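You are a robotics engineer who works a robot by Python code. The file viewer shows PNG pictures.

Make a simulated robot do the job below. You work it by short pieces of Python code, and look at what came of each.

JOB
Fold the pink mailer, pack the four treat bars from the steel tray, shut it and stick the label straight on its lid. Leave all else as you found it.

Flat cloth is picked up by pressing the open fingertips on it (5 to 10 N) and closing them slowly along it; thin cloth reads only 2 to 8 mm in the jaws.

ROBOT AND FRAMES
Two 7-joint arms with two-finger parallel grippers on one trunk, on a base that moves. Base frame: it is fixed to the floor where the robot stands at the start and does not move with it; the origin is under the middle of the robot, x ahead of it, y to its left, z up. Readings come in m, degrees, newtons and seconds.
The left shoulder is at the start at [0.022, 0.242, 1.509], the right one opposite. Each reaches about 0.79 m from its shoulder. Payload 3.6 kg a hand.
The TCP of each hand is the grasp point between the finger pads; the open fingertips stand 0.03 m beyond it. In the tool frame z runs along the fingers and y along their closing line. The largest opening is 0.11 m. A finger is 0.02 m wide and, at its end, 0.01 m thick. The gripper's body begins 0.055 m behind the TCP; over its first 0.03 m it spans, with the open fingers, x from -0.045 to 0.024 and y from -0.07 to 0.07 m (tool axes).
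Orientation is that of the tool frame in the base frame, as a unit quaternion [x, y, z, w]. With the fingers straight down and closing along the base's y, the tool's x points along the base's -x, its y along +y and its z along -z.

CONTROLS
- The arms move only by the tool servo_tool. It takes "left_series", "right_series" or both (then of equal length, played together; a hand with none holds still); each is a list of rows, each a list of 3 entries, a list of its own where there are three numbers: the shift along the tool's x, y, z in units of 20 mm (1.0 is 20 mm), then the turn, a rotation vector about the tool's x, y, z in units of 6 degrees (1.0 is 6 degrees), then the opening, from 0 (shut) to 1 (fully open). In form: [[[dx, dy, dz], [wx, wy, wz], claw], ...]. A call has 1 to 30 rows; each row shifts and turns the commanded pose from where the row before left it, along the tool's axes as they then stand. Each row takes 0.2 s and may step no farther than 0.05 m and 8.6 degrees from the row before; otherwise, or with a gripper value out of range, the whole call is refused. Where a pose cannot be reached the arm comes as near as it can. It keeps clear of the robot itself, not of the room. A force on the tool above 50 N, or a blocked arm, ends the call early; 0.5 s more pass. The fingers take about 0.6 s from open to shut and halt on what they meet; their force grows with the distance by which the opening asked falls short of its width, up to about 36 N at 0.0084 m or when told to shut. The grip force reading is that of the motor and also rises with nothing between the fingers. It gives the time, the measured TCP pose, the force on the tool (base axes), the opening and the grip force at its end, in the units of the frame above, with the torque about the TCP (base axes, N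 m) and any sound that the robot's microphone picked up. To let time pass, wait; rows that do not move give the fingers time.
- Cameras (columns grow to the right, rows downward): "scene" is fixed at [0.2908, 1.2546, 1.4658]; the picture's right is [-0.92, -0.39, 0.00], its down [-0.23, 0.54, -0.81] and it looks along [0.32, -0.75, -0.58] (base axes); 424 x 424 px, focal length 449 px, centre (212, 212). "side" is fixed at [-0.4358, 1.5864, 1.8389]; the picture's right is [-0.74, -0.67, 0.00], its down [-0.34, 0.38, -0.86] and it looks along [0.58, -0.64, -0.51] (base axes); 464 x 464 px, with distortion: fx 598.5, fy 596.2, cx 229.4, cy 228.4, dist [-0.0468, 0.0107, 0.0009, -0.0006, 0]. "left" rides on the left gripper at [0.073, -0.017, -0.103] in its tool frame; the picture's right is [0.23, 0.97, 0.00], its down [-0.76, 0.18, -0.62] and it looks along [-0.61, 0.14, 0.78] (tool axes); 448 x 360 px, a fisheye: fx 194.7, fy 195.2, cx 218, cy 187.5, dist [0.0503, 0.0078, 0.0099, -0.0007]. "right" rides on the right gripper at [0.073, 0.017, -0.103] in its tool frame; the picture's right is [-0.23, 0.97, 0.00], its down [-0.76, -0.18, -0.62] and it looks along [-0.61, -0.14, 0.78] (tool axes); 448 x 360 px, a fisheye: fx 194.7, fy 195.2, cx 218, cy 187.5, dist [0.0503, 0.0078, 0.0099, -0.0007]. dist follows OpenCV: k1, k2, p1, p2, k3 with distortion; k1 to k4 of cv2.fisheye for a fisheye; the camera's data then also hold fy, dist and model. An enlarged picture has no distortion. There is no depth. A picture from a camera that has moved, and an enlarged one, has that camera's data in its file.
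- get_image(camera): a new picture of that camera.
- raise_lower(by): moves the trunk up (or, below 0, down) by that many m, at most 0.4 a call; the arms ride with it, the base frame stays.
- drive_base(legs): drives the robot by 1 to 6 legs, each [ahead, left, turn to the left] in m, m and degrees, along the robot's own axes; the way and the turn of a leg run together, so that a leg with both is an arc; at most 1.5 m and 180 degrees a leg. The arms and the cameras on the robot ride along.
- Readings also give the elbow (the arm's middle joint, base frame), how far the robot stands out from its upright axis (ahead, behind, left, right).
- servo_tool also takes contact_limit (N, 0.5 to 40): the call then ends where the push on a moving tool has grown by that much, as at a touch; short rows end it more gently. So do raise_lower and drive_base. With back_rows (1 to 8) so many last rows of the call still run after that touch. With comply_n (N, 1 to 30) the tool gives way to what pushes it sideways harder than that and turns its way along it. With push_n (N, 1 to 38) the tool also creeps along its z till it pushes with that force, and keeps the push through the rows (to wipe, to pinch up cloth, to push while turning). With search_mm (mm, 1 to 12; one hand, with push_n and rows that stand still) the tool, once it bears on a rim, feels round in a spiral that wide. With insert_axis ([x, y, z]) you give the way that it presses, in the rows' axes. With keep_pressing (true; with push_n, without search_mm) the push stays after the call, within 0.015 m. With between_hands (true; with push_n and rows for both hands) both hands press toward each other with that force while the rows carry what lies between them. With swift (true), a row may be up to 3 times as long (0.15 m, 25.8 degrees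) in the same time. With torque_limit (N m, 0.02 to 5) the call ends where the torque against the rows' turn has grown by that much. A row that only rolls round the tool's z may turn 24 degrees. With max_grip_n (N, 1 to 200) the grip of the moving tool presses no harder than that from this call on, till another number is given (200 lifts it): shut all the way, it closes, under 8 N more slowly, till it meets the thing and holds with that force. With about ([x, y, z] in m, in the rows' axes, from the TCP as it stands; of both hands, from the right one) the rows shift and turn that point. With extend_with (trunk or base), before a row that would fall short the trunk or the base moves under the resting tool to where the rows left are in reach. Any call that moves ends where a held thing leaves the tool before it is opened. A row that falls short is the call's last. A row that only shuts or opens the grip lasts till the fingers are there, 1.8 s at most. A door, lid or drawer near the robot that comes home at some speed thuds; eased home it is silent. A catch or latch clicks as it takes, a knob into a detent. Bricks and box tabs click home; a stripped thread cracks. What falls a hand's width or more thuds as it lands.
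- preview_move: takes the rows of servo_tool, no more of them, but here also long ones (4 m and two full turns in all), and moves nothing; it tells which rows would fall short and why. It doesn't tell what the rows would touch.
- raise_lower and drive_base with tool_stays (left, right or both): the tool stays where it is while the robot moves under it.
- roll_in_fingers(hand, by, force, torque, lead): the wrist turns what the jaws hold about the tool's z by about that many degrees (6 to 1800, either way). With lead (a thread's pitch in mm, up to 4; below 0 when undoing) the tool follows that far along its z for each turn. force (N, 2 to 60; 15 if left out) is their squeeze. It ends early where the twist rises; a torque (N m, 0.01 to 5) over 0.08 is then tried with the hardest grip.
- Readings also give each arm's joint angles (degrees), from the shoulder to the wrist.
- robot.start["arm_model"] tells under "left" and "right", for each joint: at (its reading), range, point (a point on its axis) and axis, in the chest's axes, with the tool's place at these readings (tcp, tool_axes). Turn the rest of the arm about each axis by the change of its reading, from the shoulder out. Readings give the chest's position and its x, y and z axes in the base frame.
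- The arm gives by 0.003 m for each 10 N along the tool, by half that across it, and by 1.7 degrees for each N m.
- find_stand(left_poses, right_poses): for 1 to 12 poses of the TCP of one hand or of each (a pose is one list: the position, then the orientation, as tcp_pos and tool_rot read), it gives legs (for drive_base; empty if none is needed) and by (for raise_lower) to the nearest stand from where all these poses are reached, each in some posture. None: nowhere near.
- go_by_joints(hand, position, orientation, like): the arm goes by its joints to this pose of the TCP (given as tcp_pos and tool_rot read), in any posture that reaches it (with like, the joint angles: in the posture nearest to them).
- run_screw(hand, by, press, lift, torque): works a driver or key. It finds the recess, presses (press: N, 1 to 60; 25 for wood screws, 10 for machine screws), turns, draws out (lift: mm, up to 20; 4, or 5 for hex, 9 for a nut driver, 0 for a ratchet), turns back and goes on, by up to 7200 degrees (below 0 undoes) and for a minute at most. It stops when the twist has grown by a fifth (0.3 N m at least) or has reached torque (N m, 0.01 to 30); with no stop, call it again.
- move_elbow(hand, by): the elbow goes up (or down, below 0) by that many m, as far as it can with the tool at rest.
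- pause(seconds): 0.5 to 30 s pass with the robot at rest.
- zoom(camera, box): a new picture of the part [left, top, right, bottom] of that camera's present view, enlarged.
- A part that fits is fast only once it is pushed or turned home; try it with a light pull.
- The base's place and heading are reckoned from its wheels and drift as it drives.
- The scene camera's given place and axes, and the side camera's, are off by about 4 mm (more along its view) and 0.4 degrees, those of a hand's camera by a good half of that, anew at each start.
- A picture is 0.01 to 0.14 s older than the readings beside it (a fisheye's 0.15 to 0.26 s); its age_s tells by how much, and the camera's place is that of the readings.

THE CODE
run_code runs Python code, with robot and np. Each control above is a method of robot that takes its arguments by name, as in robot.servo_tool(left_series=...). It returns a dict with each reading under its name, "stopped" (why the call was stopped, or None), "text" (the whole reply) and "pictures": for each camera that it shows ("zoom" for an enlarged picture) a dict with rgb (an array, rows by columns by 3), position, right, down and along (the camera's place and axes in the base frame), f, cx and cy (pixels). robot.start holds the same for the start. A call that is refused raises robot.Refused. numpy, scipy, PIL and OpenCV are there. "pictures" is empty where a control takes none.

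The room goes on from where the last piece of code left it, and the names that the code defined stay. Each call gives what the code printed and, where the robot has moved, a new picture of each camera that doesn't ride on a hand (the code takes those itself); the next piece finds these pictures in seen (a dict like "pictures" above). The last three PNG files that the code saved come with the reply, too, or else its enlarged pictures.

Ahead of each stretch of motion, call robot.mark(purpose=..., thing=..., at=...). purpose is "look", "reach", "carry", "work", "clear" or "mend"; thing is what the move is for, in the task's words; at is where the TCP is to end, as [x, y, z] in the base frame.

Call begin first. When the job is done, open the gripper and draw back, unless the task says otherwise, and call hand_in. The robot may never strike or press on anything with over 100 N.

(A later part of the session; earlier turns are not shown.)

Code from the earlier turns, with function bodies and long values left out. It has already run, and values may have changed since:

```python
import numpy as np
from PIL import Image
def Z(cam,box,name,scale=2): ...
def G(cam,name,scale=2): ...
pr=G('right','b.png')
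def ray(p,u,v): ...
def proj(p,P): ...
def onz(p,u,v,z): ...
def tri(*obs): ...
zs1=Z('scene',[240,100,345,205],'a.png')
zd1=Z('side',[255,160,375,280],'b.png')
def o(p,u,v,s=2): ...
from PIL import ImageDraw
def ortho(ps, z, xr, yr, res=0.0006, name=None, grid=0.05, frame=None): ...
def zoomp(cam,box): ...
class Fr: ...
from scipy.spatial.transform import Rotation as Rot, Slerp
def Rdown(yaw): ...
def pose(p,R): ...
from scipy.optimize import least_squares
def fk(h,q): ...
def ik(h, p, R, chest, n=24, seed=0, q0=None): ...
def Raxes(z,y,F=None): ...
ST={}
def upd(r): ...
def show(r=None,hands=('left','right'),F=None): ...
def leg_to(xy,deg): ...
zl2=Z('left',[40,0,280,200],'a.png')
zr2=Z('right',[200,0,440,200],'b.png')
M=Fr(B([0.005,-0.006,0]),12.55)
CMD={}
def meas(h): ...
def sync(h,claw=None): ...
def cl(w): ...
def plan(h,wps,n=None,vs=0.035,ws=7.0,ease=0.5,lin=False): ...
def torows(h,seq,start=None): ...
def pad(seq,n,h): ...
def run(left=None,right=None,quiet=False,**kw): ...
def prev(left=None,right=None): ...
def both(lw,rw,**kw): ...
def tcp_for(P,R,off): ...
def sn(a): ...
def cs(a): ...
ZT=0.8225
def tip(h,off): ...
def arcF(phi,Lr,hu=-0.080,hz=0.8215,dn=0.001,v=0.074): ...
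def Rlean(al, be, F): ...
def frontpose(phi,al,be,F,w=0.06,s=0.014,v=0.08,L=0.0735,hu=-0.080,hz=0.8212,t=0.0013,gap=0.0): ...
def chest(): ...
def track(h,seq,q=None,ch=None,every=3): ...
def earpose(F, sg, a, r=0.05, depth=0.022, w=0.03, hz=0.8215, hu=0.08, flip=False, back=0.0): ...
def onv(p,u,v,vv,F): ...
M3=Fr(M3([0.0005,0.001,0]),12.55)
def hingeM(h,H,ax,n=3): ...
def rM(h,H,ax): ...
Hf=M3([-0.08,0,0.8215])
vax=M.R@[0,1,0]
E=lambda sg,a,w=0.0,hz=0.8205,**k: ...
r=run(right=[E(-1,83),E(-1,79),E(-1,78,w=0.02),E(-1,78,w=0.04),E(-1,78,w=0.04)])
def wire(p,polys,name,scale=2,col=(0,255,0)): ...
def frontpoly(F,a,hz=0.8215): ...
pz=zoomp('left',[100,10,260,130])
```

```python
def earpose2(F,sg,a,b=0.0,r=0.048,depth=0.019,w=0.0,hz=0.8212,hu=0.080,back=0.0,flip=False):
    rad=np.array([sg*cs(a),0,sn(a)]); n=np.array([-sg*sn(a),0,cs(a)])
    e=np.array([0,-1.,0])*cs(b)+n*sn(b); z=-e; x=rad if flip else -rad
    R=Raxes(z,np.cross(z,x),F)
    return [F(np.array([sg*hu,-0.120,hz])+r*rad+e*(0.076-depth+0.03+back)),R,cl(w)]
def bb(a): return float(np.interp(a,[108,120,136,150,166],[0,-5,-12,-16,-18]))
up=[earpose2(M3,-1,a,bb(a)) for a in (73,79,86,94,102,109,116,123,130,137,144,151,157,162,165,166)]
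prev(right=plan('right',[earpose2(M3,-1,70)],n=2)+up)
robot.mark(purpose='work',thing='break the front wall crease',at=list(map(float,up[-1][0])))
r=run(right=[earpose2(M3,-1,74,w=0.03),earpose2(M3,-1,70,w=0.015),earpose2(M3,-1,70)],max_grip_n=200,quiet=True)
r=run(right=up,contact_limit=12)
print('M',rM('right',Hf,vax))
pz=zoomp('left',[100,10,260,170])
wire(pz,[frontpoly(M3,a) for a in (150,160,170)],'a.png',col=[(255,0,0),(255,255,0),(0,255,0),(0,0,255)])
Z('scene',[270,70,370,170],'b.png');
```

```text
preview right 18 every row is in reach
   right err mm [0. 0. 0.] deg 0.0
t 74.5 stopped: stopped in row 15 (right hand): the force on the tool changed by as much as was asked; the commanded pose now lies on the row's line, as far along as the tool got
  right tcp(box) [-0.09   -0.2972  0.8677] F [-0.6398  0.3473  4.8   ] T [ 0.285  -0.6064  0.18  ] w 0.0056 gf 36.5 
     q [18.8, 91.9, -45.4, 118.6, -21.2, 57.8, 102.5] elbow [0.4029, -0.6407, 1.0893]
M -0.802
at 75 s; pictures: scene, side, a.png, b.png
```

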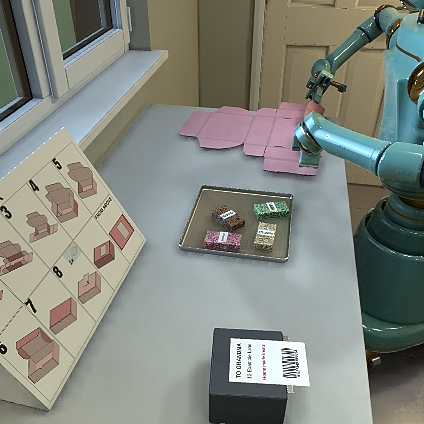

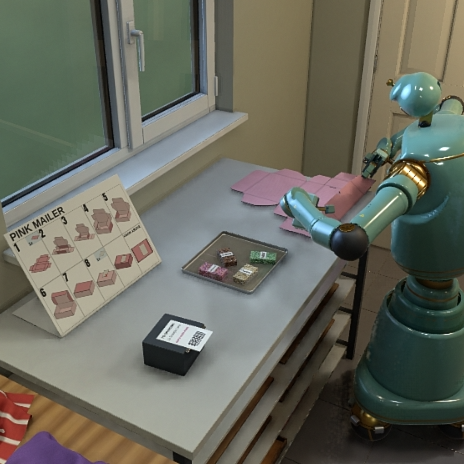

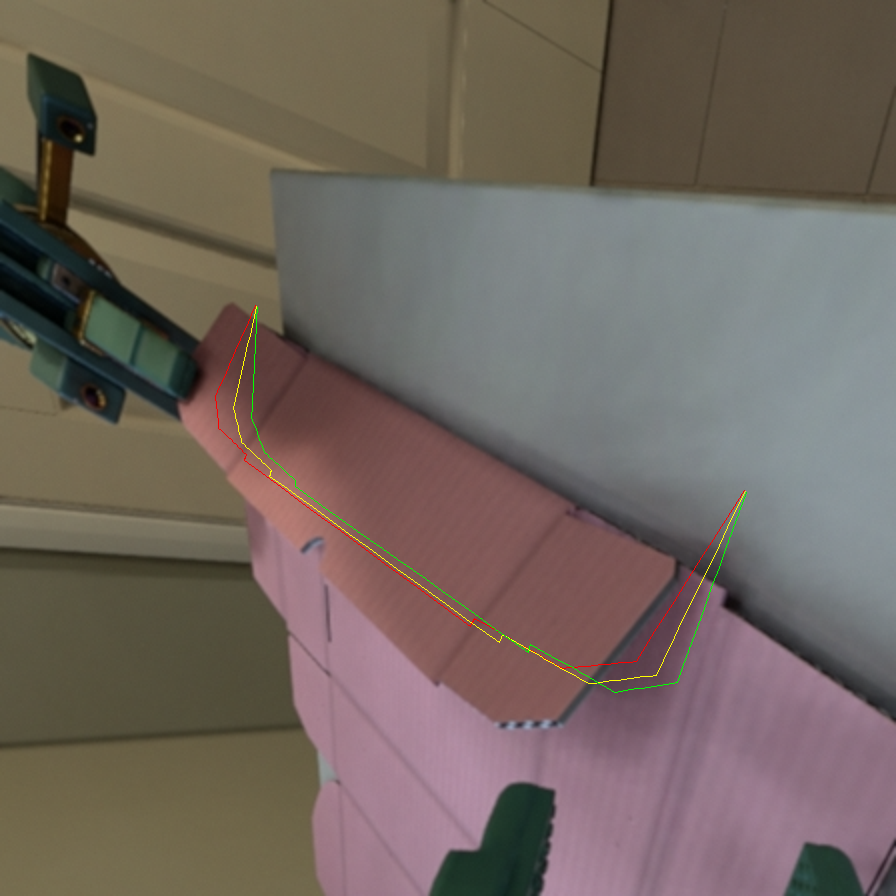

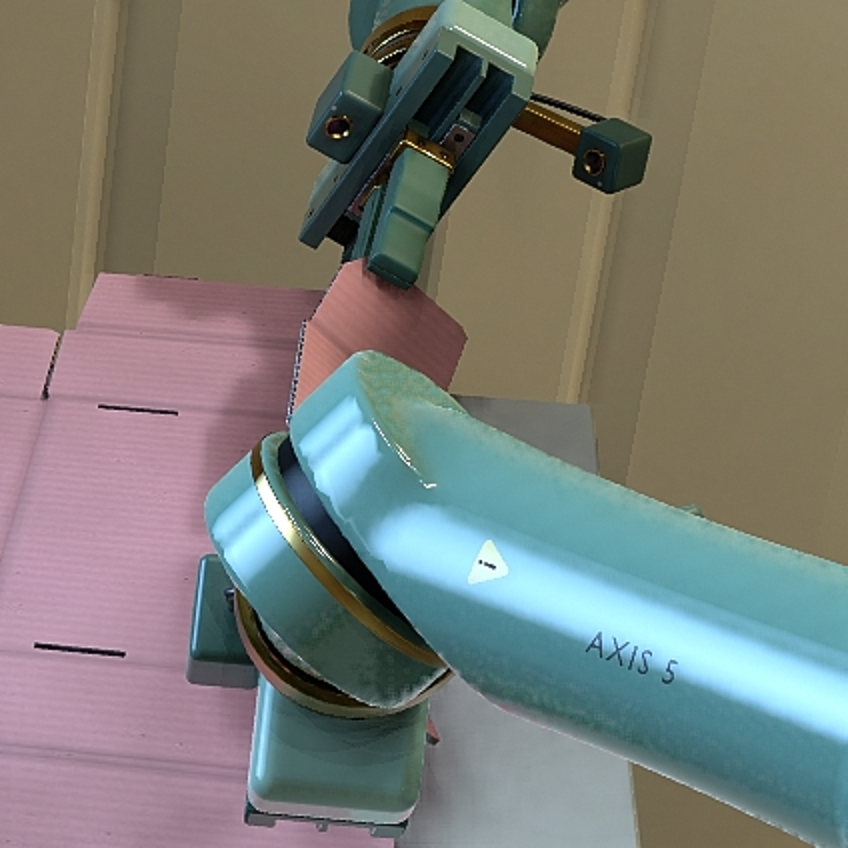

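```python
Z('scene',[160,70,380,210],'c.png')
robot.mark(purpose='work',thing='front wall back to upright',at=list(map(float,earpose2(M3,-1,78)[0])))
dn=[earpose2(M3,-1,a,bb(a)) for a in (156,150,143,136,129,122,115,108,101,94,87,82,79)]
r=run(right=dn)
print('M',rM('right',Hf,vax))
p=robot.get_image(camera='left')['pictures']['left']; pz=zoomp('left',[110,0,310,200])
ortho([p,pz],ZT,(-0.2,0.15),(-0.3,0.3),res=0.0005,name='a.png',frame=M3,grid=0.02)
Z('scene',[160,70,380,210],'b.png');
```

```text
right err mm [ 0.2  0.3 -0.1] deg 1.13
t 78.2 stopped: None
  right tcp(box) [-0.1334 -0.3007  0.8682] F [ 0.3473  0.6398 -1.    ] T [-0.1844  0.0001 -0.03  ] w 0.0015 gf 36.3 
     q [16.0, 90.0, -50.3, 115.0, -21.6, 75.8, 10.7] elbow [0.4027, -0.6406, 1.0736]
M 0.007
at 78 s; pictures: scene, side, c.png, a.png, b.png
```

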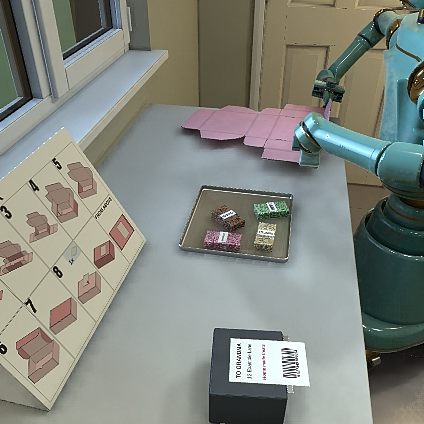

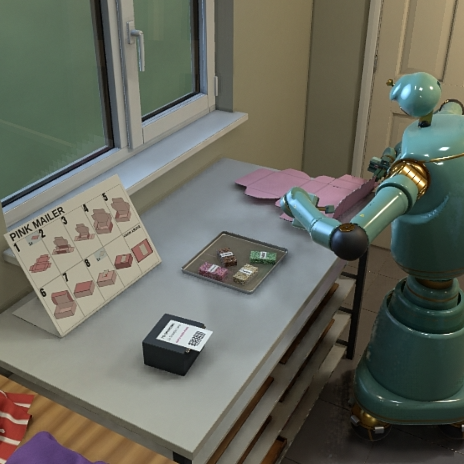

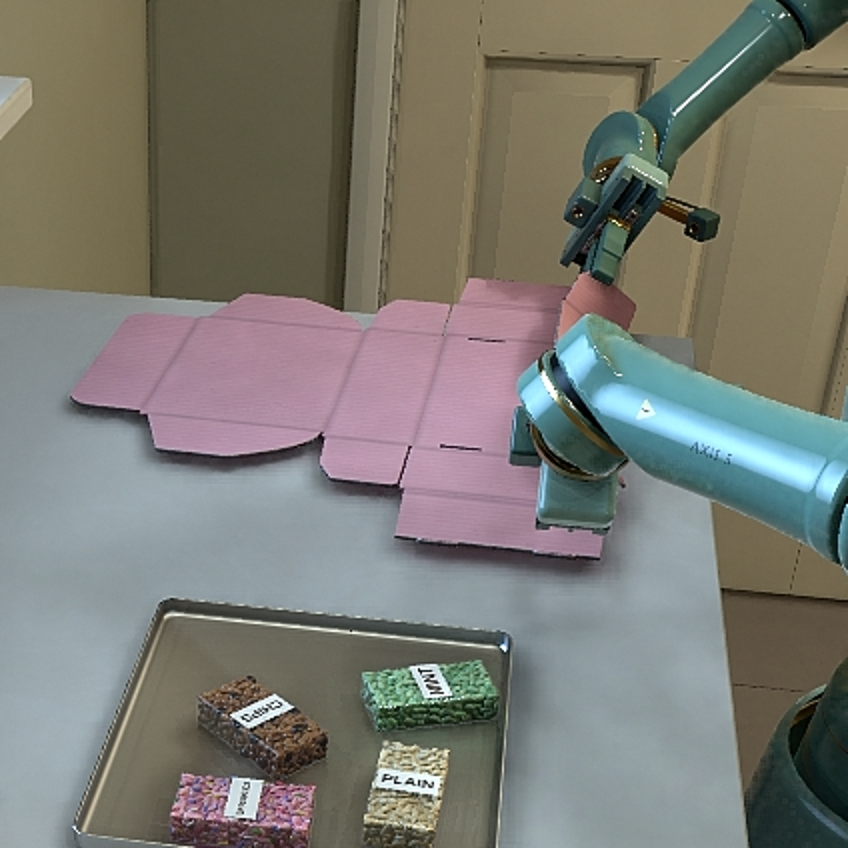

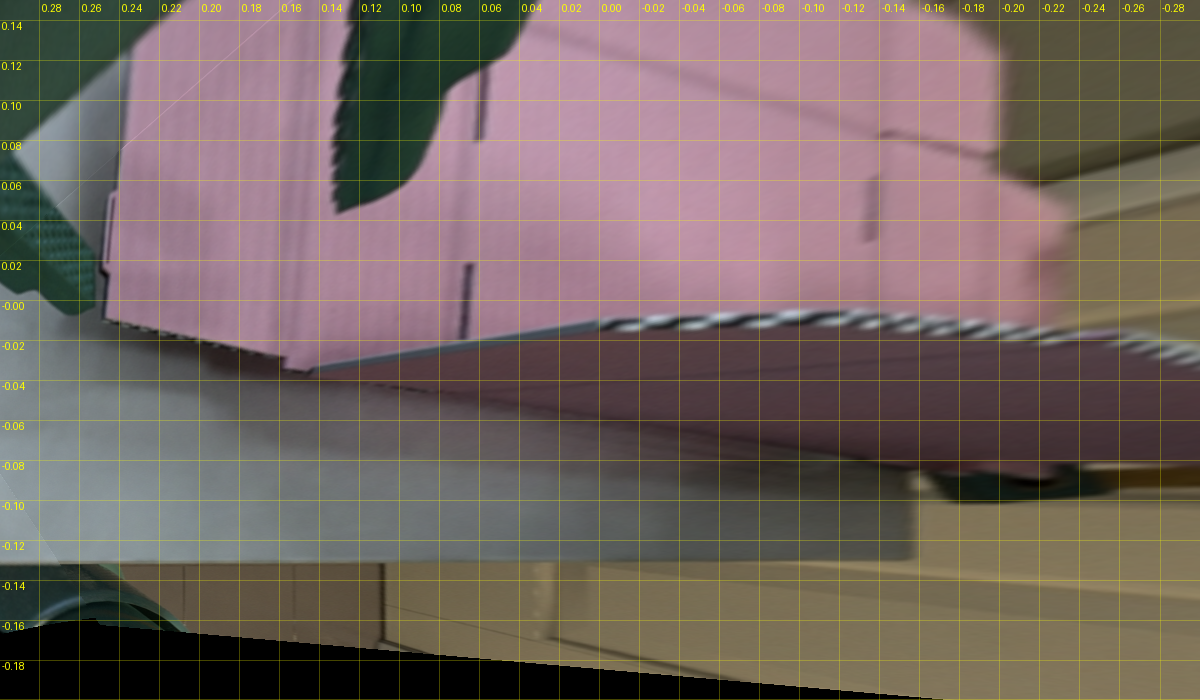

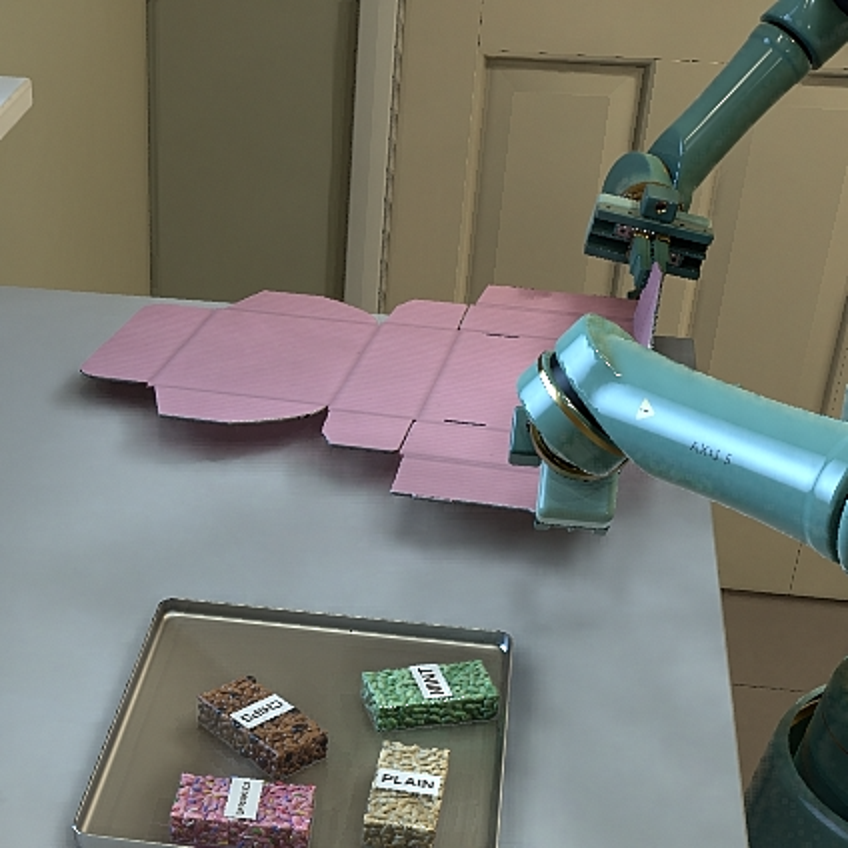

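```python
def T4(R=np.eye(3),t=(0,0,0)):
    A=np.eye(4);A[:3,:3]=R;A[:3,3]=t;return A
def hinge(p,out,ang):
    # child frame: x = outward from the hinge, z = inner normal, y = along the hinge
    out=np.array(out,float); z=np.array([0,0,1.]); R=np.stack([out,np.cross(z,out),z],1)
    return T4(R,p)@T4(Rot.from_rotvec([0,-np.radians(ang),0]).as_matrix())
DEF=dict(x=0,y=0,z=0.8213,roll=0,pitch=0,yaw=0,F=0,Bk=0,lid=0,tuck=0,dL=0,dR=0,eFL=0,eFR=0,eBL=0,eBR=0,L1=0,L2=0,L3=0,R1=0,R2=0,R3=0)
def frames(s,F=None):
    F=F or M3; s={**DEF,**s}; o={}
    o['base']=T4(F.R,F.c)@T4(Rot.from_euler('ZYX',[s['yaw'],s['pitch'],s['roll']],degrees=True).as_matrix(),[s['x'],s['y'],s['z']])
    o['F']=o['base']@hinge([-0.080,0,0],[-1,0,0],s['F']); o['Bk']=o['base']@hinge([0.080,0,0],[1,0,0],s['Bk'])
    o['eFL']=o['F']@hinge([0,-0.120,0],[0,-1,0],s['eFL']); o['eFR']=o['F']@hinge([0,0.120,0],[0,1,0],s['eFR'])
    o['eBL']=o['Bk']@hinge([0,0.120,0],[0,1,0],s['eBL']); o['eBR']=o['Bk']@hinge([0,-0.120,0],[0,-1,0],s['eBR'])
    o['lid']=o['Bk']@hinge([0.074,0,0],[1,0,0],s['lid']); o['tuck']=o['lid']@hinge([0.156,0,0],[1,0,0],s['tuck'])
    o['dL']=o['lid']@hinge([0,0.112,0],[0,1,0],s['dL']); o['dR']=o['lid']@hinge([0,-0.112,0],[0,-1,0],s['dR'])
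    for k,g in(('L',1),('R',-1)):
        o[k+'1']=o['base']@hinge([0,g*0.124,0],[0,g,0],s[k+'1']); o[k+'2']=o[k+'1']@hinge([0.073,0,0],[1,0,0],s[k+'2']); o[k+'3']=o[k+'2']@hinge([0.0075,0,0],[1,0,0],s[k+'3'])
    return o
ear=[(0,0.003),(0.072,0.003),(0.076,0.007),(0.076,0.054),(0.051,0.067),(0,0.070)]
dust=[(0,0.002),(0.016,0.006),(0.030,0.015),(0.048,0.036),(0.0655,0.066),(0.0655,0.126),(0,0.148)]
mir=lambda P:[(a,-b) for a,b in P]
rect=lambda l,w:[(0,-w),(l,-w),(l,w),(0,w)]
POLY={'base':[(-0.08,-0.124),(0.08,-0.124),(0.08,0.124),(-0.08,0.124)],'F':rect(0.073,0.120),'Bk':rect(0.074,0.120),'lid':rect(0.156,0.112),
 'tuck':[(0,-0.108),(0.048,-0.108),(0.062,-0.102),(0.068,-0.088),(0.068,0.088),(0.062,0.102),(0.048,0.108),(0,0.108)],
 'eFL':ear,'eFR':mir(ear),'eBL':mir(ear),'eBR':ear,'dL':mir(dust),'dR':dust}
for k in 'LR': POLY[k+'1']=rect(0.073,0.080); POLY[k+'2']=rect(0.0075,0.077); POLY[k+'3']=[(0,-0.077),(0.072,-0.074),(0.072,0.074),(0,0.077)]
def pt(fr,k,a,b,c=0.0): return (fr[k]@[a,b,c,1])[:3]
def polys(s,F=None,keys=None):
    fr=frames(s,F); out=[[pt(fr,k,a,b) for a,b in P+P[:1]] for k,P in POLY.items() if keys is None or k in keys]
    if keys is None or 'base' in keys: out+=[[pt(fr,'base',a*0.026,b*0.118,0.0012),pt(fr,'base',a*0.058,b*0.118,0.0012)] for a in(1,-1) for b in(1,-1)]
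    return out
# calibrate the fixed cameras on the first pictures of the flat blank
f0=frames({},M); c=0.0012
kp={'a':pt(f0,'L3',0.072,0.074,c),'b':pt(f0,'L3',0.072,-0.074,c),'c':pt(f0,'F',0.073,-0.12,c),'d':pt(f0,'eFL',0.051,0.067,c),'e':pt(f0,'eFL',0.076,0.054,c),
    'f':pt(f0,'base',-0.058,0.118,c),'g':pt(f0,'base',0.058,0.118,c),'h':pt(f0,'base',-0.058,-0.118,c),'i':pt(f0,'base',0.058,-0.118,c),'j':pt(f0,'R3',0.072,-0.074,c),'k':pt(f0,'R3',0.072,0.074,c),'l':pt(f0,'F',0.073,0.12,c)}
obsS={'a':(550,766),'b':(100,721),'c':(781,557),'d':(772,626),'e':(736,658),'f':(513,525),'g':(189,496),'h':(525,250),'i':(241,228),'j':(567,103),'k':(234,80),'l':(759,267)}
obsD={'a':(371,713),'b':(52,624),'c':(682,596),'d':(631,644),'e':(581,662),'f':(481,535),'g':(238,472),'h':(665,319),'i':(439,266),'j':(803,198),'k':(527,138),'l':(860,362)}
CAL={}
def corr(p,x):
    q=dict(p); R=Rot.from_rotvec(np.radians(x[3:])); q['position']=np.array(p['position'])+x[:3]
    for k in('right','down','along'): q[k]=R.apply(p[k])
    return q
CALOBS={'scene':[(zs1,kp[k],o(zs1,*uv)[1:]) for k,uv in obsS.items()],'side':[(zd1,kp[k],o(zd1,*uv)[1:]) for k,uv in obsD.items()]}
def calib():
    for cam,ob in CALOBS.items():
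        f=lambda x:np.r_[np.concatenate([(proj(corr(p,x),P)[0]-uv)/p['f']*1.4/0.0008 for p,P,uv in ob]),x[:3]/0.006,x[3:]/0.5]
        s=least_squares(f,np.zeros(6),x_scale=[.005]*3+[.5]*3); CAL[cam]=s.x; print(cam,s.x,'rms mm',np.sqrt(np.mean(s.fun[:-6]**2))*0.8)
calib()
def ZZ(cam,box=None):
    p=zoomp(cam,box) if box is not None else robot.get_image(camera=cam)['pictures'][cam]
    return corr(p,CAL[cam]) if cam in CAL else p
S=dict(F=80,x=0.02,y=0.0,z=0.84,roll=7,yaw=-8)
za=ZZ('scene',[175,85,345,185]); zb=ZZ('left',[110,20,330,240]); zc=ZZ('side',[225,140,385,260])
wire(za,[],'a.png'); wire(zb,[],'b.png'); wire(zc,[],'c.png')
```

```text
scene [ 0.0067  0.0071 -0.002  -0.4052 -0.0077 -0.1012] rms mm 0.5027355757506765
side [ 0.0011  0.0127 -0.0005 -0.2097 -0.2423 -0.1965] rms mm 0.4678940335027224
at 78 s; pictures: a.png, b.png, c.png
```

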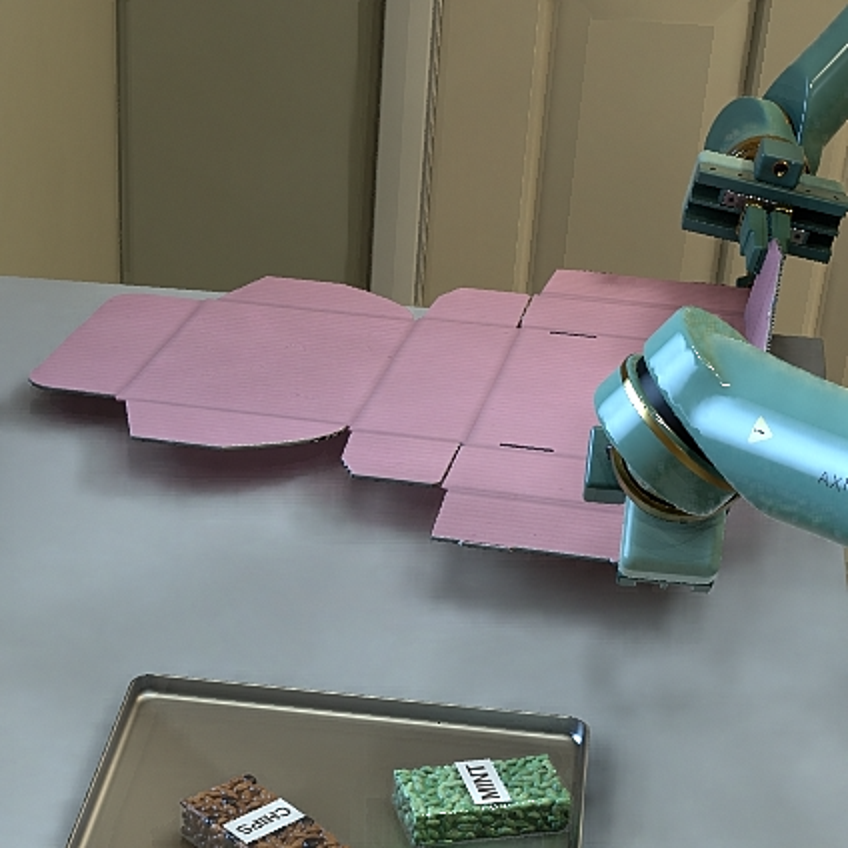

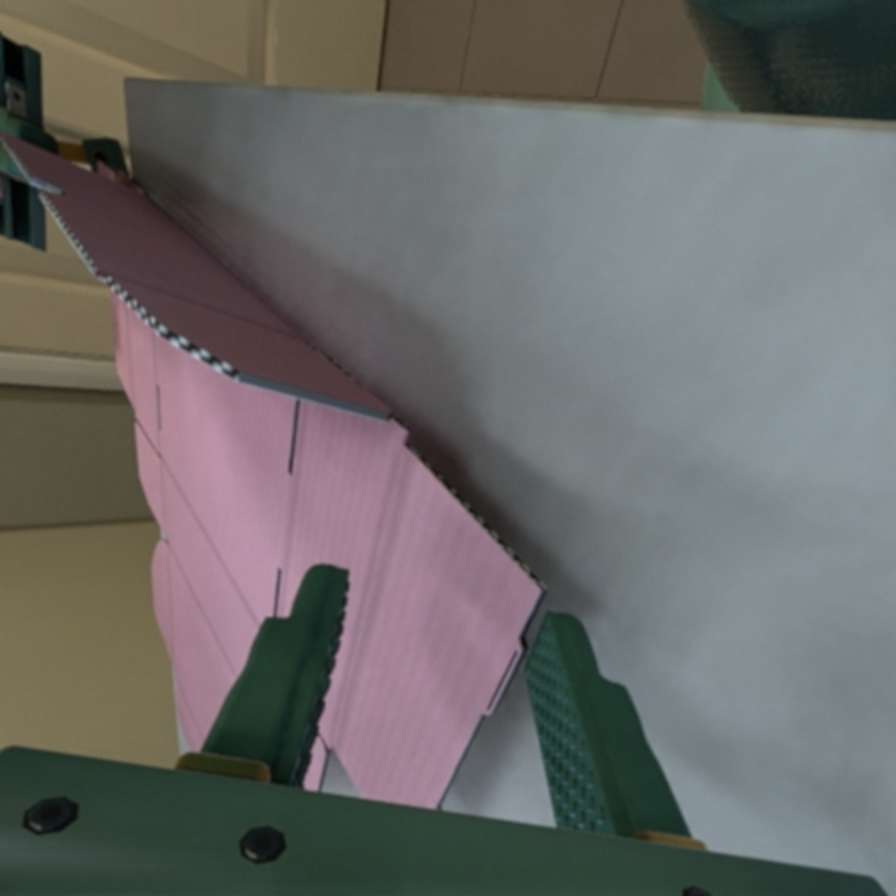

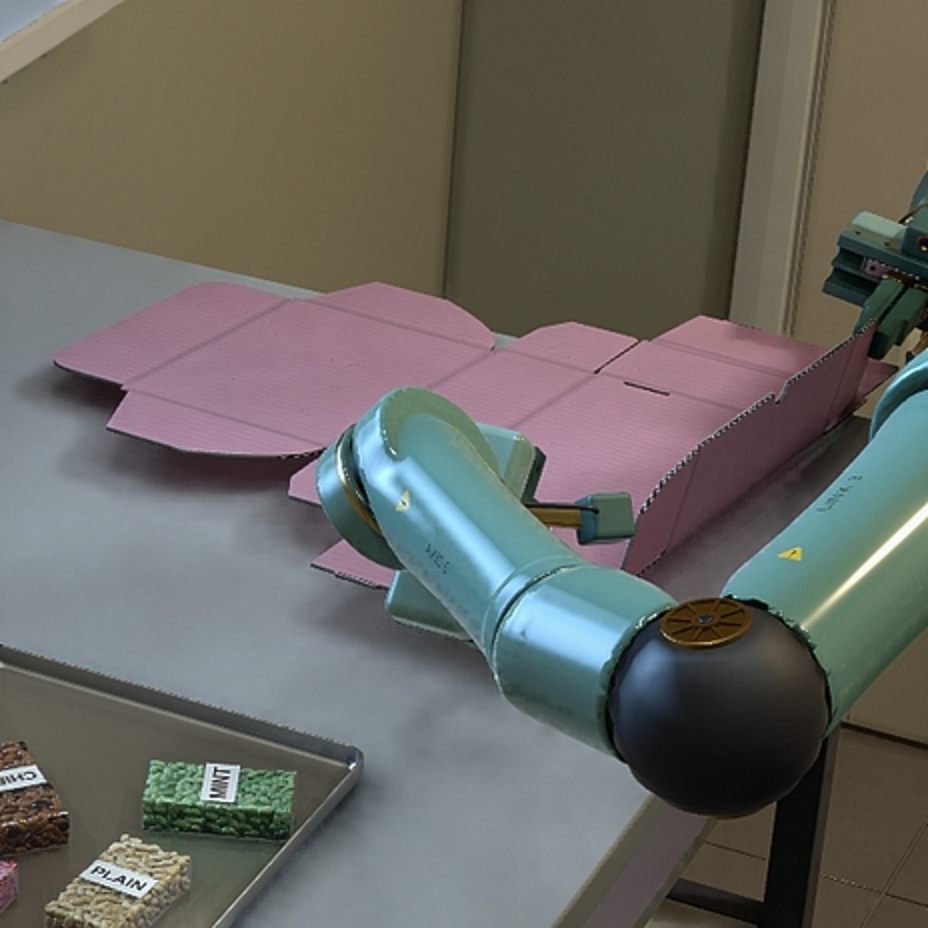

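```python
def fit(s0,free,obs,F=None,prior=None,sc=2):
    s0={**DEF,**s0}; x0=np.array([s0[k] for k in free],float); scale=np.array([0.01 if k in 'xyz' else 10. for k in free])
    pw=np.array([(prior or {}).get(k,0.03 if k in 'xyz' else 30.) for k in free])
    def f(x):
        fr=frames({**s0,**dict(zip(free,x))},F); e=[]
        for p,k,ab,uv in obs:
            P=pt(fr,k,*ab); d=np.linalg.norm(P-p['position'])
            e+=list((proj(p,P)[0]-((np.array(uv)+.5)/sc-.5))*d/p['f']*1000)
        return np.r_[e,(x-x0)/pw]
    r=least_squares(f,x0,x_scale=scale,loss='soft_l1'); s={**s0,**dict(zip(free,r.x))}
    print({k:round(float(s[k]),4 if k in 'xyz' else 1) for k in free}); print('res mm',np.hypot(*r.fun[:2*len(obs)].reshape(-1,2).T).round(1))
    return s
c=0.0012
obs=[(za,'base',(0.058,0.118,c),(500,444)),(za,'base',(0.026,0.118,c),(553,449)),(za,'base',(0.058,-0.118,c),(551,332)),(za,'base',(0.026,-0.118,c),(596,336)),
(za,'L3',(0.072,-0.074,c),(432,537)),(za,'dL',(0.0655,-0.126,c),(131,435)),(za,'dR',(0.0655,0.126,c),(267,276)),(za,'R3',(0.072,0.074,c),(555,270)),(za,'lid',(0.156,0.112,c),(116,398)),
(zb,'L3',(0.072,0.074,c),(543,587)),(zb,'base',(-0.058,0.118,c),(298,401)),(zb,'base',(-0.026,0.118,c),(291,472)),(zb,'base',(0.026,0.118,c),(279,569)),(zb,'eFL',(0.076,0.054,0),(240,377)),(zb,'L1',(0.073,0.08,c),(408,432)),(zb,'F',(0.073,-0.12,0),(99,275)),
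(zc,'L3',(0.072,-0.074,c),(311,564)),(zc,'dL',(0.0655,-0.126,c),(107,425)),(zc,'dR',(0.0655,0.126,c),(376,282)),(zc,'R3',(0.072,0.074,c),(697,316)),(zc,'base',(0.058,-0.118,c),(625,382)),(zc,'base',(0.026,-0.118,c),(669,393)),(zc,'eFL',(0.076,0.054,0),(639,521))]
S=fit(S,['x','y','z','roll','pitch','yaw','F','Bk','lid','L1','L2','R2','eFL'],obs)
wire(za,polys(S),'a.png'); wire(zb,polys(S),'b.png')
fr=frames(S); print('flap tip',M3.inv(pt(fr,'L3',0.072,0)), 'ear',M3.inv(pt(fr,'eFR',0.076,-0.048)))
print((M3.R.T@fr['eFR'][:3,:3]).round(2)); print((M3.R.T@CMD['right'][1].as_matrix()).round(2))
```

```text
{'x': 0.0103, 'y': 0.0006, 'z': 0.8385, 'roll': 5.6, 'pitch': 1.2, 'yaw': -5.1, 'F': 85.4, 'Bk': 13.4, 'lid': -19.3, 'L1': 0.1, 'L2': -0.1, 'R2': -0.8, 'eFL': -2.4}
res mm [ 1.1  1.8  1.1  0.6  3.2  1.2  0.9  1.1  0.9  5.8  4.9  2.6  2.7  2.1  5.5  3.2  4.   2.2  0.3  1.2  1.8  1.6 10.7]
flap tip [0.0352 0.2747 0.8654] ear [-0.0902 -0.191   0.869 ]
[[-0.09  0.07  0.99]
 [-0.99  0.09 -0.1 ]
 [-0.1  -0.99  0.06]]
[[ 0.19 -0.98  0.  ]
 [ 0.    0.    1.  ]
 [-0.98 -0.19  0.  ]]
at 78 s; pictures: a.png, b.png
```

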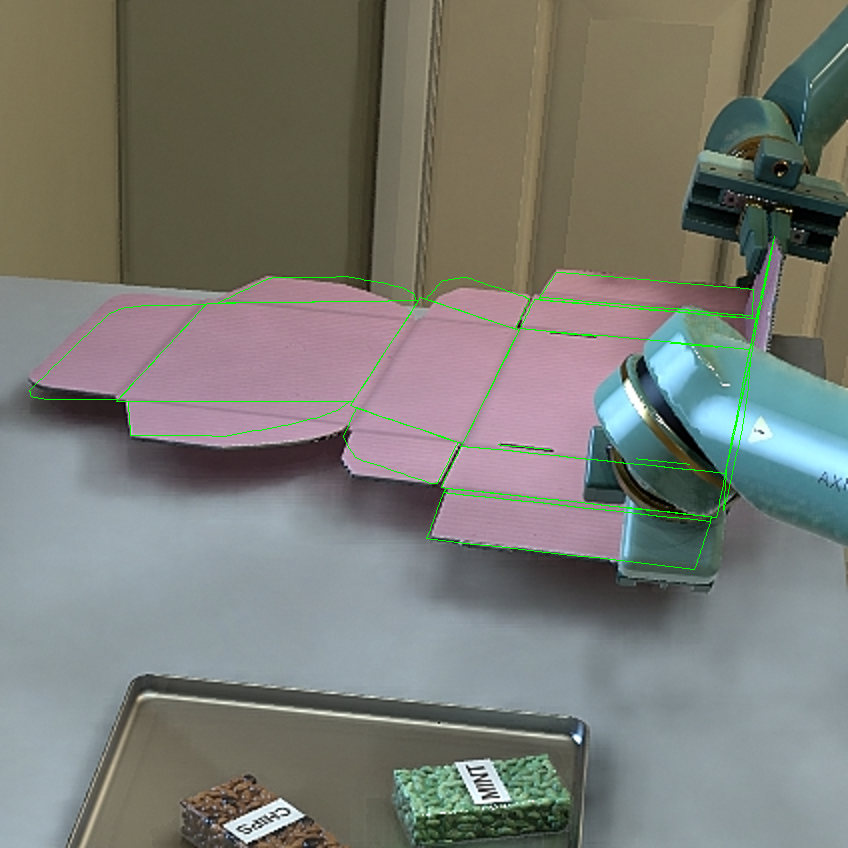

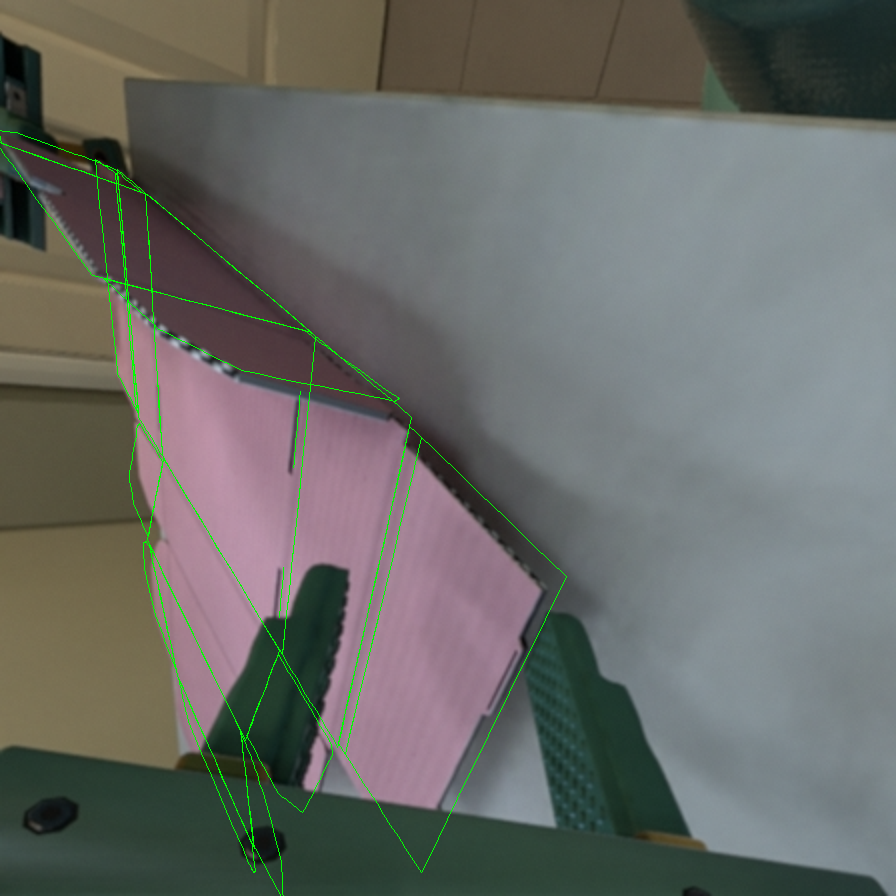

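```python
obs2=[x for x in obs if not(x[0] is zc and x[1]=='eFL')]+[(za,'lid',(0.002,0.112,c),(349,427)),(zc,'lid',(0.002,-0.112,c),(494,349)),(za,'eBL',(0.076,-0.054,c),(349,474)),(za,'L1',(0.073,-0.08,c),(443,485))]
S=fit(dict(F=80,x=0.02,y=0.0,z=0.84,roll=7,yaw=-8),['x','y','z','roll','pitch','yaw','F','Bk','lid','L1','L2','R2','eFL'],obs2,prior={'Bk':3,'lid':3})
def handpolys(h,pose_=None,w=None):
    p,R=pose_[:2] if pose_ is not None else meas(h); w=ST[h+'_gripper_width'] if w is None else w; out=[]
    for g in(1,-1):
        out.append([p+R.apply([a,g*w/2,b]) for a,b in((-.01,-.04),(-.01,.03),(.01,.03),(.01,-.04))])
        out.append([p+R.apply([a,g*(w/2+b),0.03]) for a,b in((-.01,0),(-.01,.01),(.01,.01),(.01,0))])
    out.append([p+R.apply([a,b,-0.055]) for a,b in((-.024,-.058),(.024,-.058),(.024,.058),(-.024,.058),(-.024,-.058))])
    return out
wire(za,polys(S)+handpolys('right')+handpolys('left'),'a.png'); wire(zb,polys(S)+handpolys('left')+handpolys('right'),'b.png')
zz=ZZ('scene',[305,70,355,120]); wire(zz,handpolys('right'),'c.png')
fr=frames(S); print('flap tip',M3.inv(pt(fr,'L3',0.072,0)),M3.inv(pt(fr,'L3',0.072,0.074)))
```

```text
{'x': 0.0097, 'y': -0.0018, 'z': 0.8377, 'roll': 5.5, 'pitch': 1.4, 'yaw': -5.1, 'F': 85.9, 'Bk': 0.8, 'lid': 0.5, 'L1': 0.0, 'L2': 0.3, 'R2': -1.1, 'eFL': -1.0}
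res mm [0.5 1.3 0.5 0.4 2.8 1.9 0.6 2.2 2.6 5.9 6.3 4.  3.7 0.  6.8 2.7 2.7 2.8 0.3 2.9 0.4 0.4 2.7 3.4 2.2 0.9]
flap tip [0.0349 0.2723 0.8644] [-0.0387  0.2789  0.8661]
at 78 s; pictures: a.png, b.png, c.png
```

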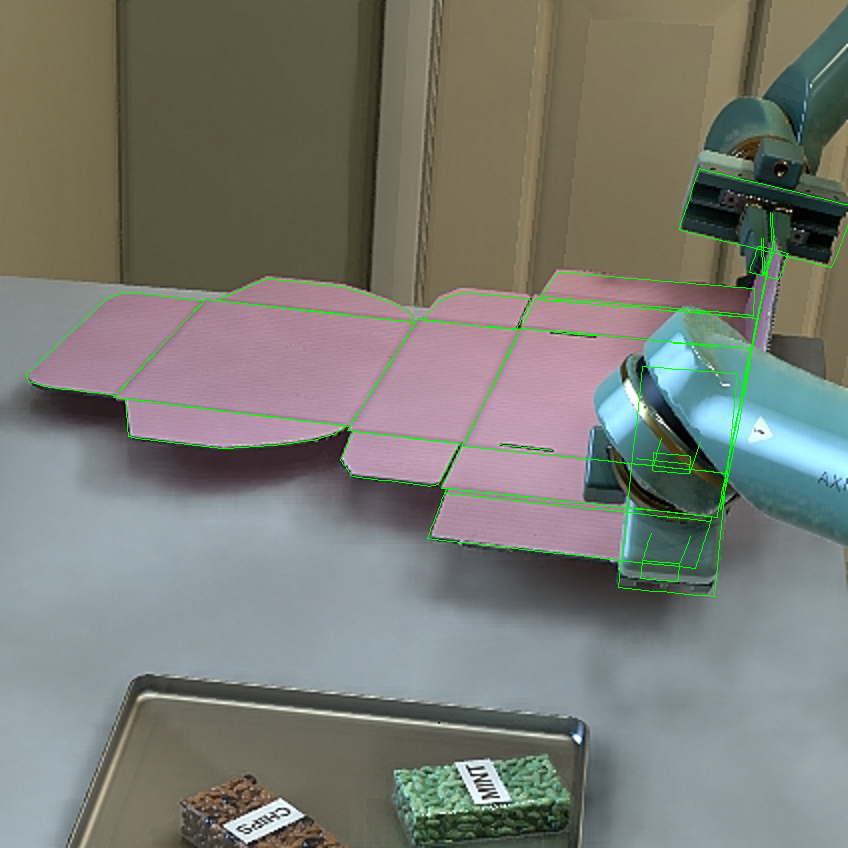

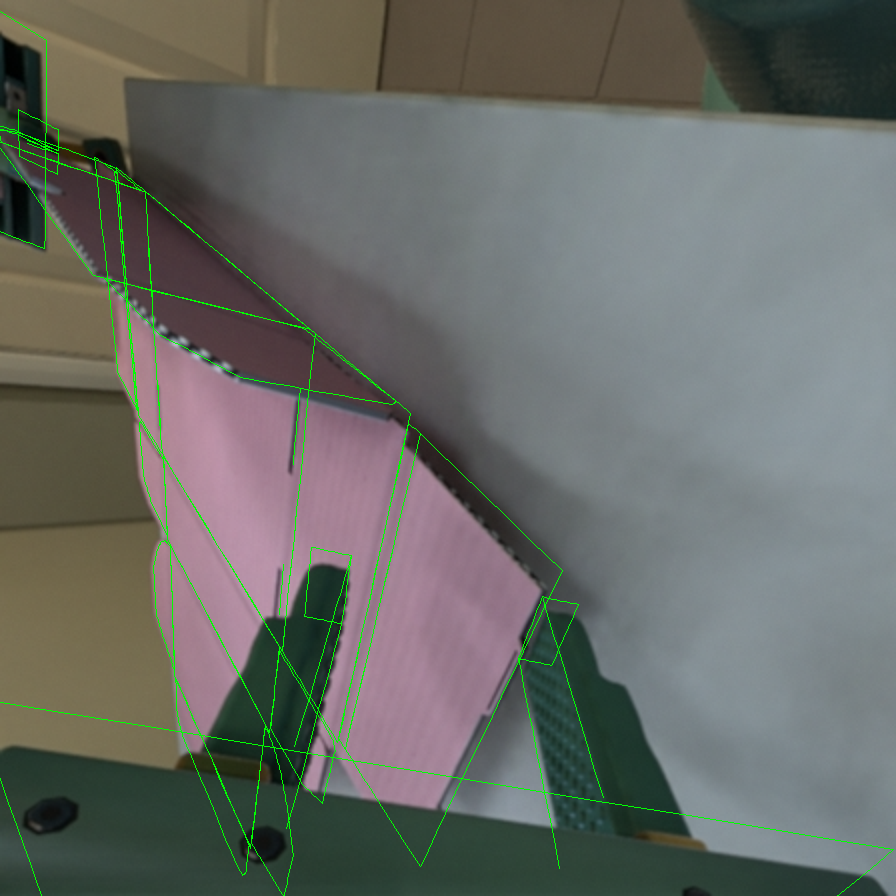

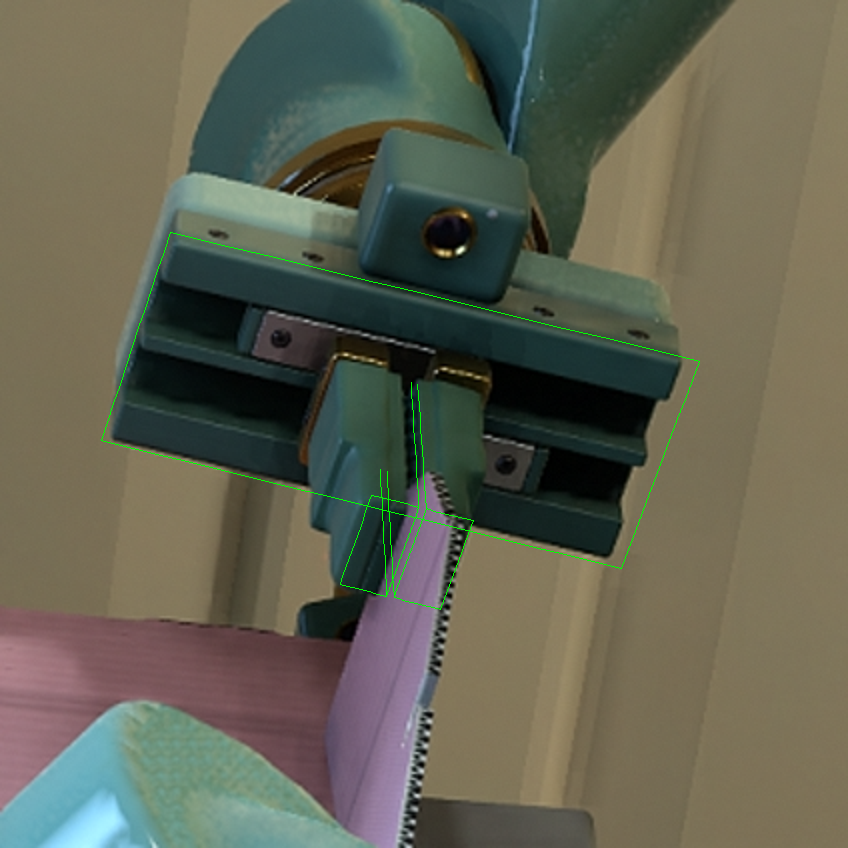

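```python
NOM={'left':(np.array([0.073,-0.017,-0.103]),),'right':(np.array([0.073,0.017,-0.103]),)}
def toolR_of(p,cam):
    return np.stack([p['right'],p['down'],p['along']],1)@CAMR[cam].T
CAMR={};CAMP={}
for cam in('left','right'):
    p=robot.get_image(camera=cam)['pictures'][cam]; P,R=meas(cam)
    CAMR[cam]=R.as_matrix().T@np.stack([p['right'],p['down'],p['along']],1); CAMP[cam]=R.inv().apply(p['position']-P); print(cam,CAMP[cam])
def corrh(p,cam,x):
    Rt=toolR_of(p,cam); return corr(p,np.r_[Rt@x[:3],Rt@x[3:]])
def toolpt(p,cam,P):
    Rt=toolR_of(p,cam); return p['position']+Rt@(np.array(P)-CAMP[cam])
zr5=zoomp('right',[130,60,330,260])
w=0.1099/2
FO=[('left',zl2,(0.01,-w,0.03),(612,645)),('left',zl2,(-0.01,-w,0.03),(612,683)),('left',zl2,(0.01,w,0.03),(874,701)),('left',zl2,(-0.01,w,0.03),(858,733)),
('left',zb,(0.01,-0.0251,0.03),(349,571)),('left',zb,(0.01,0.0251,0.03),(548,613)),('left',zb,(-0.01,0.0251,0.03),(526,675)),
('right',zr2,(0.01,w,0.03),(202,728)),('right',zr2,(-0.01,w,0.03),(202,775)),('right',zr5,(0.01,-0.0112,0.03),(317,451)),('right',zr5,(-0.01,-0.0112,0.03),(341,520)),('right',zr5,(0.01,0.0112,0.03),(432,421)),
('right',pr,(0.01,-w,0.03),(297,325)),('right',pr,(-0.01,-w,0.03),(314,360))]
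BO=[('left',zl2,(-0.153,-0.12),(292,250)),('right',zr2,(-0.153,-0.12),(80,410)),('left',zl2,(-0.153,0.12),(824,420)),
('left',zl2,(-0.058,-0.118),(387,511)),('right',zr2,(-0.058,-0.118),(124,684)),('left',zl2,(-0.026,-0.118),(407,569)),('right',zr2,(-0.026,-0.118),(130,746)),
('left',zl2,(0.026,-0.118),(433,643)),('right',zr2,(0.026,-0.118),(140,822)),('left',zl2,(0.058,-0.118),(446,682)),('right',zr2,(0.058,-0.118),(143,862)),
('left',zl2,(-0.058,0.118),(769,601)),('right',zr2,(-0.058,0.118),(709,546)),('left',zl2,(-0.026,0.118),(758,646)),('right',zr2,(-0.026,0.118),(650,634)),
('left',zl2,(0.026,0.118),(741,704)),('right',zr2,(0.026,0.118),(584,741)),('left',zl2,(0.058,0.118),(734,734)),('right',zr2,(0.058,0.118),(550,791)),
('left',zl2,(-0.074,-0.2765),(25,392)),('left',zl2,(-0.134,-0.196),(114,254)),('left',zl2,(-0.147,-0.171),(156,226))]
def f(x):
    X={'left':x[:6],'right':x[6:12]}; e=[]; Fm=Fr(M([x[12],x[13],0]),12.55+x[14])
    for cam,p,P,uv in FO:
        e+=list((proj(corrh(p,cam,X[cam]),toolpt(p,cam,P))[0]-((np.array(uv)+.5)/2-.5))*0.15/p['f']/0.0007)
    for cam,p,P,uv in BO:
        Q=Fm([P[0]*x[15],P[1]*x[15],0.8225]); e+=list((proj(corrh(p,cam,X[cam]),Q)[0]-((np.array(uv)+.5)/2-.5))*np.linalg.norm(Q-p['position'])/p['f']/0.0006)
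    return np.r_[e,x[:3]/.003,x[3:6]/.3,x[6:9]/.003,x[9:12]/.3,(x[15]-1)/0.02]
s=least_squares(f,np.r_[np.zeros(15),1],x_scale=[.003]*3+[.3]*3+[.003]*3+[.3]*3+[.003,.003,.3,.01]); print(s.x); print(np.abs(s.fun).round(1))
```

```text
left [ 0.0717 -0.0169 -0.1028]
right [ 0.0733  0.016  -0.1027]
[ 0.0022 -0.0006  0.0052  0.4025 -0.3744 -0.0869 -0.0003  0.0007  0.0014 -0.0514 -0.1882 -0.2931 -0.0017 -0.0006  0.6445  0.9899]
[0.8 1.8 0.8 2.2 1.2 1.1 1.3 1.3 1.8 0.5 0.1 0.5 1.2 0.7 1.9 0.3 2.2 1.6 1.  1.5 1.3 1.6 1.6 0.9 0.5 2.  1.5 0.  2.5 1.8 3.2 1.8 0.8 1.  0.4 0.2 1.5
 2.3 0.3 0.8 0.7 0.6 0.2 0.3 1.9 1.8 0.2 2.6 0.4 0.1 1.1 2.4 2.2 1.5 0.2 0.4 2.7 0.7 2.2 0.3 0.6 1.9 0.9 0.1 1.4 0.7 0.3 3.3 2.3 3.7 3.3 2.3 0.7 0.2
 1.7 1.3 1.2 0.3 0.1 0.2 0.5 0.2 0.6 1.  0.5]
at 78 s; pictures: 179_zoom.png
```

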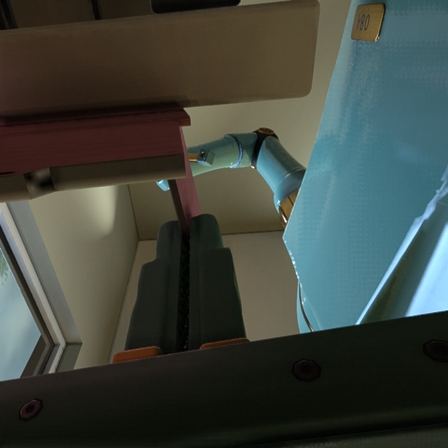

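```python
raw={id(za):None}
za0=zoomp('scene',[175,85,345,185]); zc0=zoomp('side',[225,140,385,260]); zz0=zoomp('scene',[305,70,355,120])
ob=[(('scene',za0) if p is za else ('side',zc0) if p is zc else ('left',zb),k,ab,uv) for p,k,ab,uv in obs2]
free=['x','y','z','roll','pitch','yaw','F','Bk','L1','R2']
kpM={k:M.inv(v) for k,v in kp.items()}
def f(x):
    X={'left':x[:6],'right':x[6:12],'scene':x[16:22],'side':x[22:28]}; e=[]; Fm=Fr(M([x[12],x[13],0]),12.55+x[14]); k_=x[15]
    C=lambda cam,p: corrh(p,cam,X[cam]) if cam in('left','right') else corr(p,X[cam])
    def res(cam,p,Q,uv,sig): return list((proj(C(cam,p),Q)[0]-((np.array(uv)+.5)/2-.5))*np.linalg.norm(Q-p['position'])/p['f']/sig)
    for cam,p,P,uv in FO: e+=res(cam,p,toolpt(p,cam,P),uv,0.0009)
    for cam,p,P,uv in BO: e+=res(cam,p,Fm([P[0]*k_,P[1]*k_,0.8225]),uv,0.0008)
    for cam,p,O in(('scene',zs1,obsS),('side',zd1,obsD)):
        for k,uv in O.items(): e+=res(cam,p,Fm(kpM[k]*[k_,k_,1]),uv,0.0008)
    fr=frames(dict(zip(free,x[28:]))); c0=fr['base'][:3,3]
    for (cam,p),k,ab,uv in ob: e+=res(cam,p,c0+(pt(fr,k,*ab)-c0)*k_,uv,0.001)
    return np.r_[e,x[:3]/.003,x[3:6]/.3,x[6:9]/.003,x[9:12]/.3,(x[15]-1)/0.02,x[16:19]/.007,x[19:22]/.5,x[22:25]/.007,x[25:28]/.5]
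x0=np.r_[s.x,CAL['scene'],CAL['side'],[S[k] for k in free]]
sb=least_squares(f,x0,x_scale=[.003]*3+[.3]*3+[.003]*3+[.3]*3+[.003,.003,.3,.01]+([.005]*3+[.5]*3)*2+[.003]*3+[1]*7,loss='soft_l1')
print(sb.x[:16]);print(sb.x[16:28]);print(dict(zip(free,sb.x[28:].round(4)))); print(np.abs(sb.fun).round(1))
```

```text
[ 0.0024 -0.0001  0.0055  0.4131 -0.467   0.0033 -0.0006  0.001   0.0014 -0.0628 -0.0998 -0.1355 -0.0013 -0.0004  0.4221  0.9892]
[ 0.0013 -0.0032 -0.0021 -0.272   0.053   0.2168 -0.0011 -0.0016 -0.0005 -0.1894 -0.016   0.162 ]
{'x': np.float64(0.0101), 'y': np.float64(-0.0019), 'z': np.float64(0.8374), 'roll': np.float64(5.4705), 'pitch': np.float64(1.3501), 'yaw': np.float64(-4.7623), 'F': np.float64(84.4059), 'Bk': np.float64(0.9899), 'L1': np.float64(0.0688), 'R2': np.float64(-1.1081)}
[0.2 1.3 0.3 1.9 0.7 1.  1.4 1.1 1.  0.4 0.4 0.4 1.3 0.6 1.7 0.5 1.9 1.1 0.6 1.1 0.9 1.3 1.4 0.6 0.2 1.6 1.2 0.2 1.1 0.5 3.2 1.7 0.6 1.1 0.  0.5 0.7
 1.4 0.  0.3 0.2 0.2 0.1 0.3 1.1 1.2 0.2 2.  0.  0.2 0.6 2.8 1.7 1.4 0.1 1.1 2.1 0.3 1.3 0.8 0.3 1.2 0.2 0.4 1.3 0.3 0.2 3.2 1.1 2.9 3.2 2.2 1.6 0.4
 1.  0.2 0.5 1.3 0.7 0.6 0.8 0.  0.2 0.9 1.9 0.7 0.5 0.3 1.4 0.  0.5 0.4 1.  0.5 0.3 0.1 1.2 1.  0.6 0.3 1.3 1.8 0.6 0.4 0.6 0.3 0.1 0.7 1.6 0.4 0.
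 0.1 0.6 0.4 0.2 0.6 0.6 0.7 1.2 0.8 0.5 0.2 1.5 0.3 0.5 0.5 0.3 0.4 2.3 0.3 0.4 0.2 0.2 0.7 1.6 0.2 0.3 1.3 3.7 3.  1.4 4.6 1.6 2.5 3.5 1.6 0.3 1.7
 0.5 5.4 2.2 0.6 1.7 1.  1.1 0.1 0.3 0.2 1.9 0.  0.8 0.3 0.8 0.3 1.1 2.3 3.4 0.1 2.8 0.1 0.5 0.3 0.8 0.  1.8 1.4 1.6 0.  0.2 0.3 0.5 0.2 0.3 0.5 0.5
 0.2 0.5 0.3 0.5 0.1 0.4 0.2 0.2 0.1 0.4 0.  0.3]
at 78 s; pictures: 180_zoom.png, 181_zoom.png, 182_zoom.png
```

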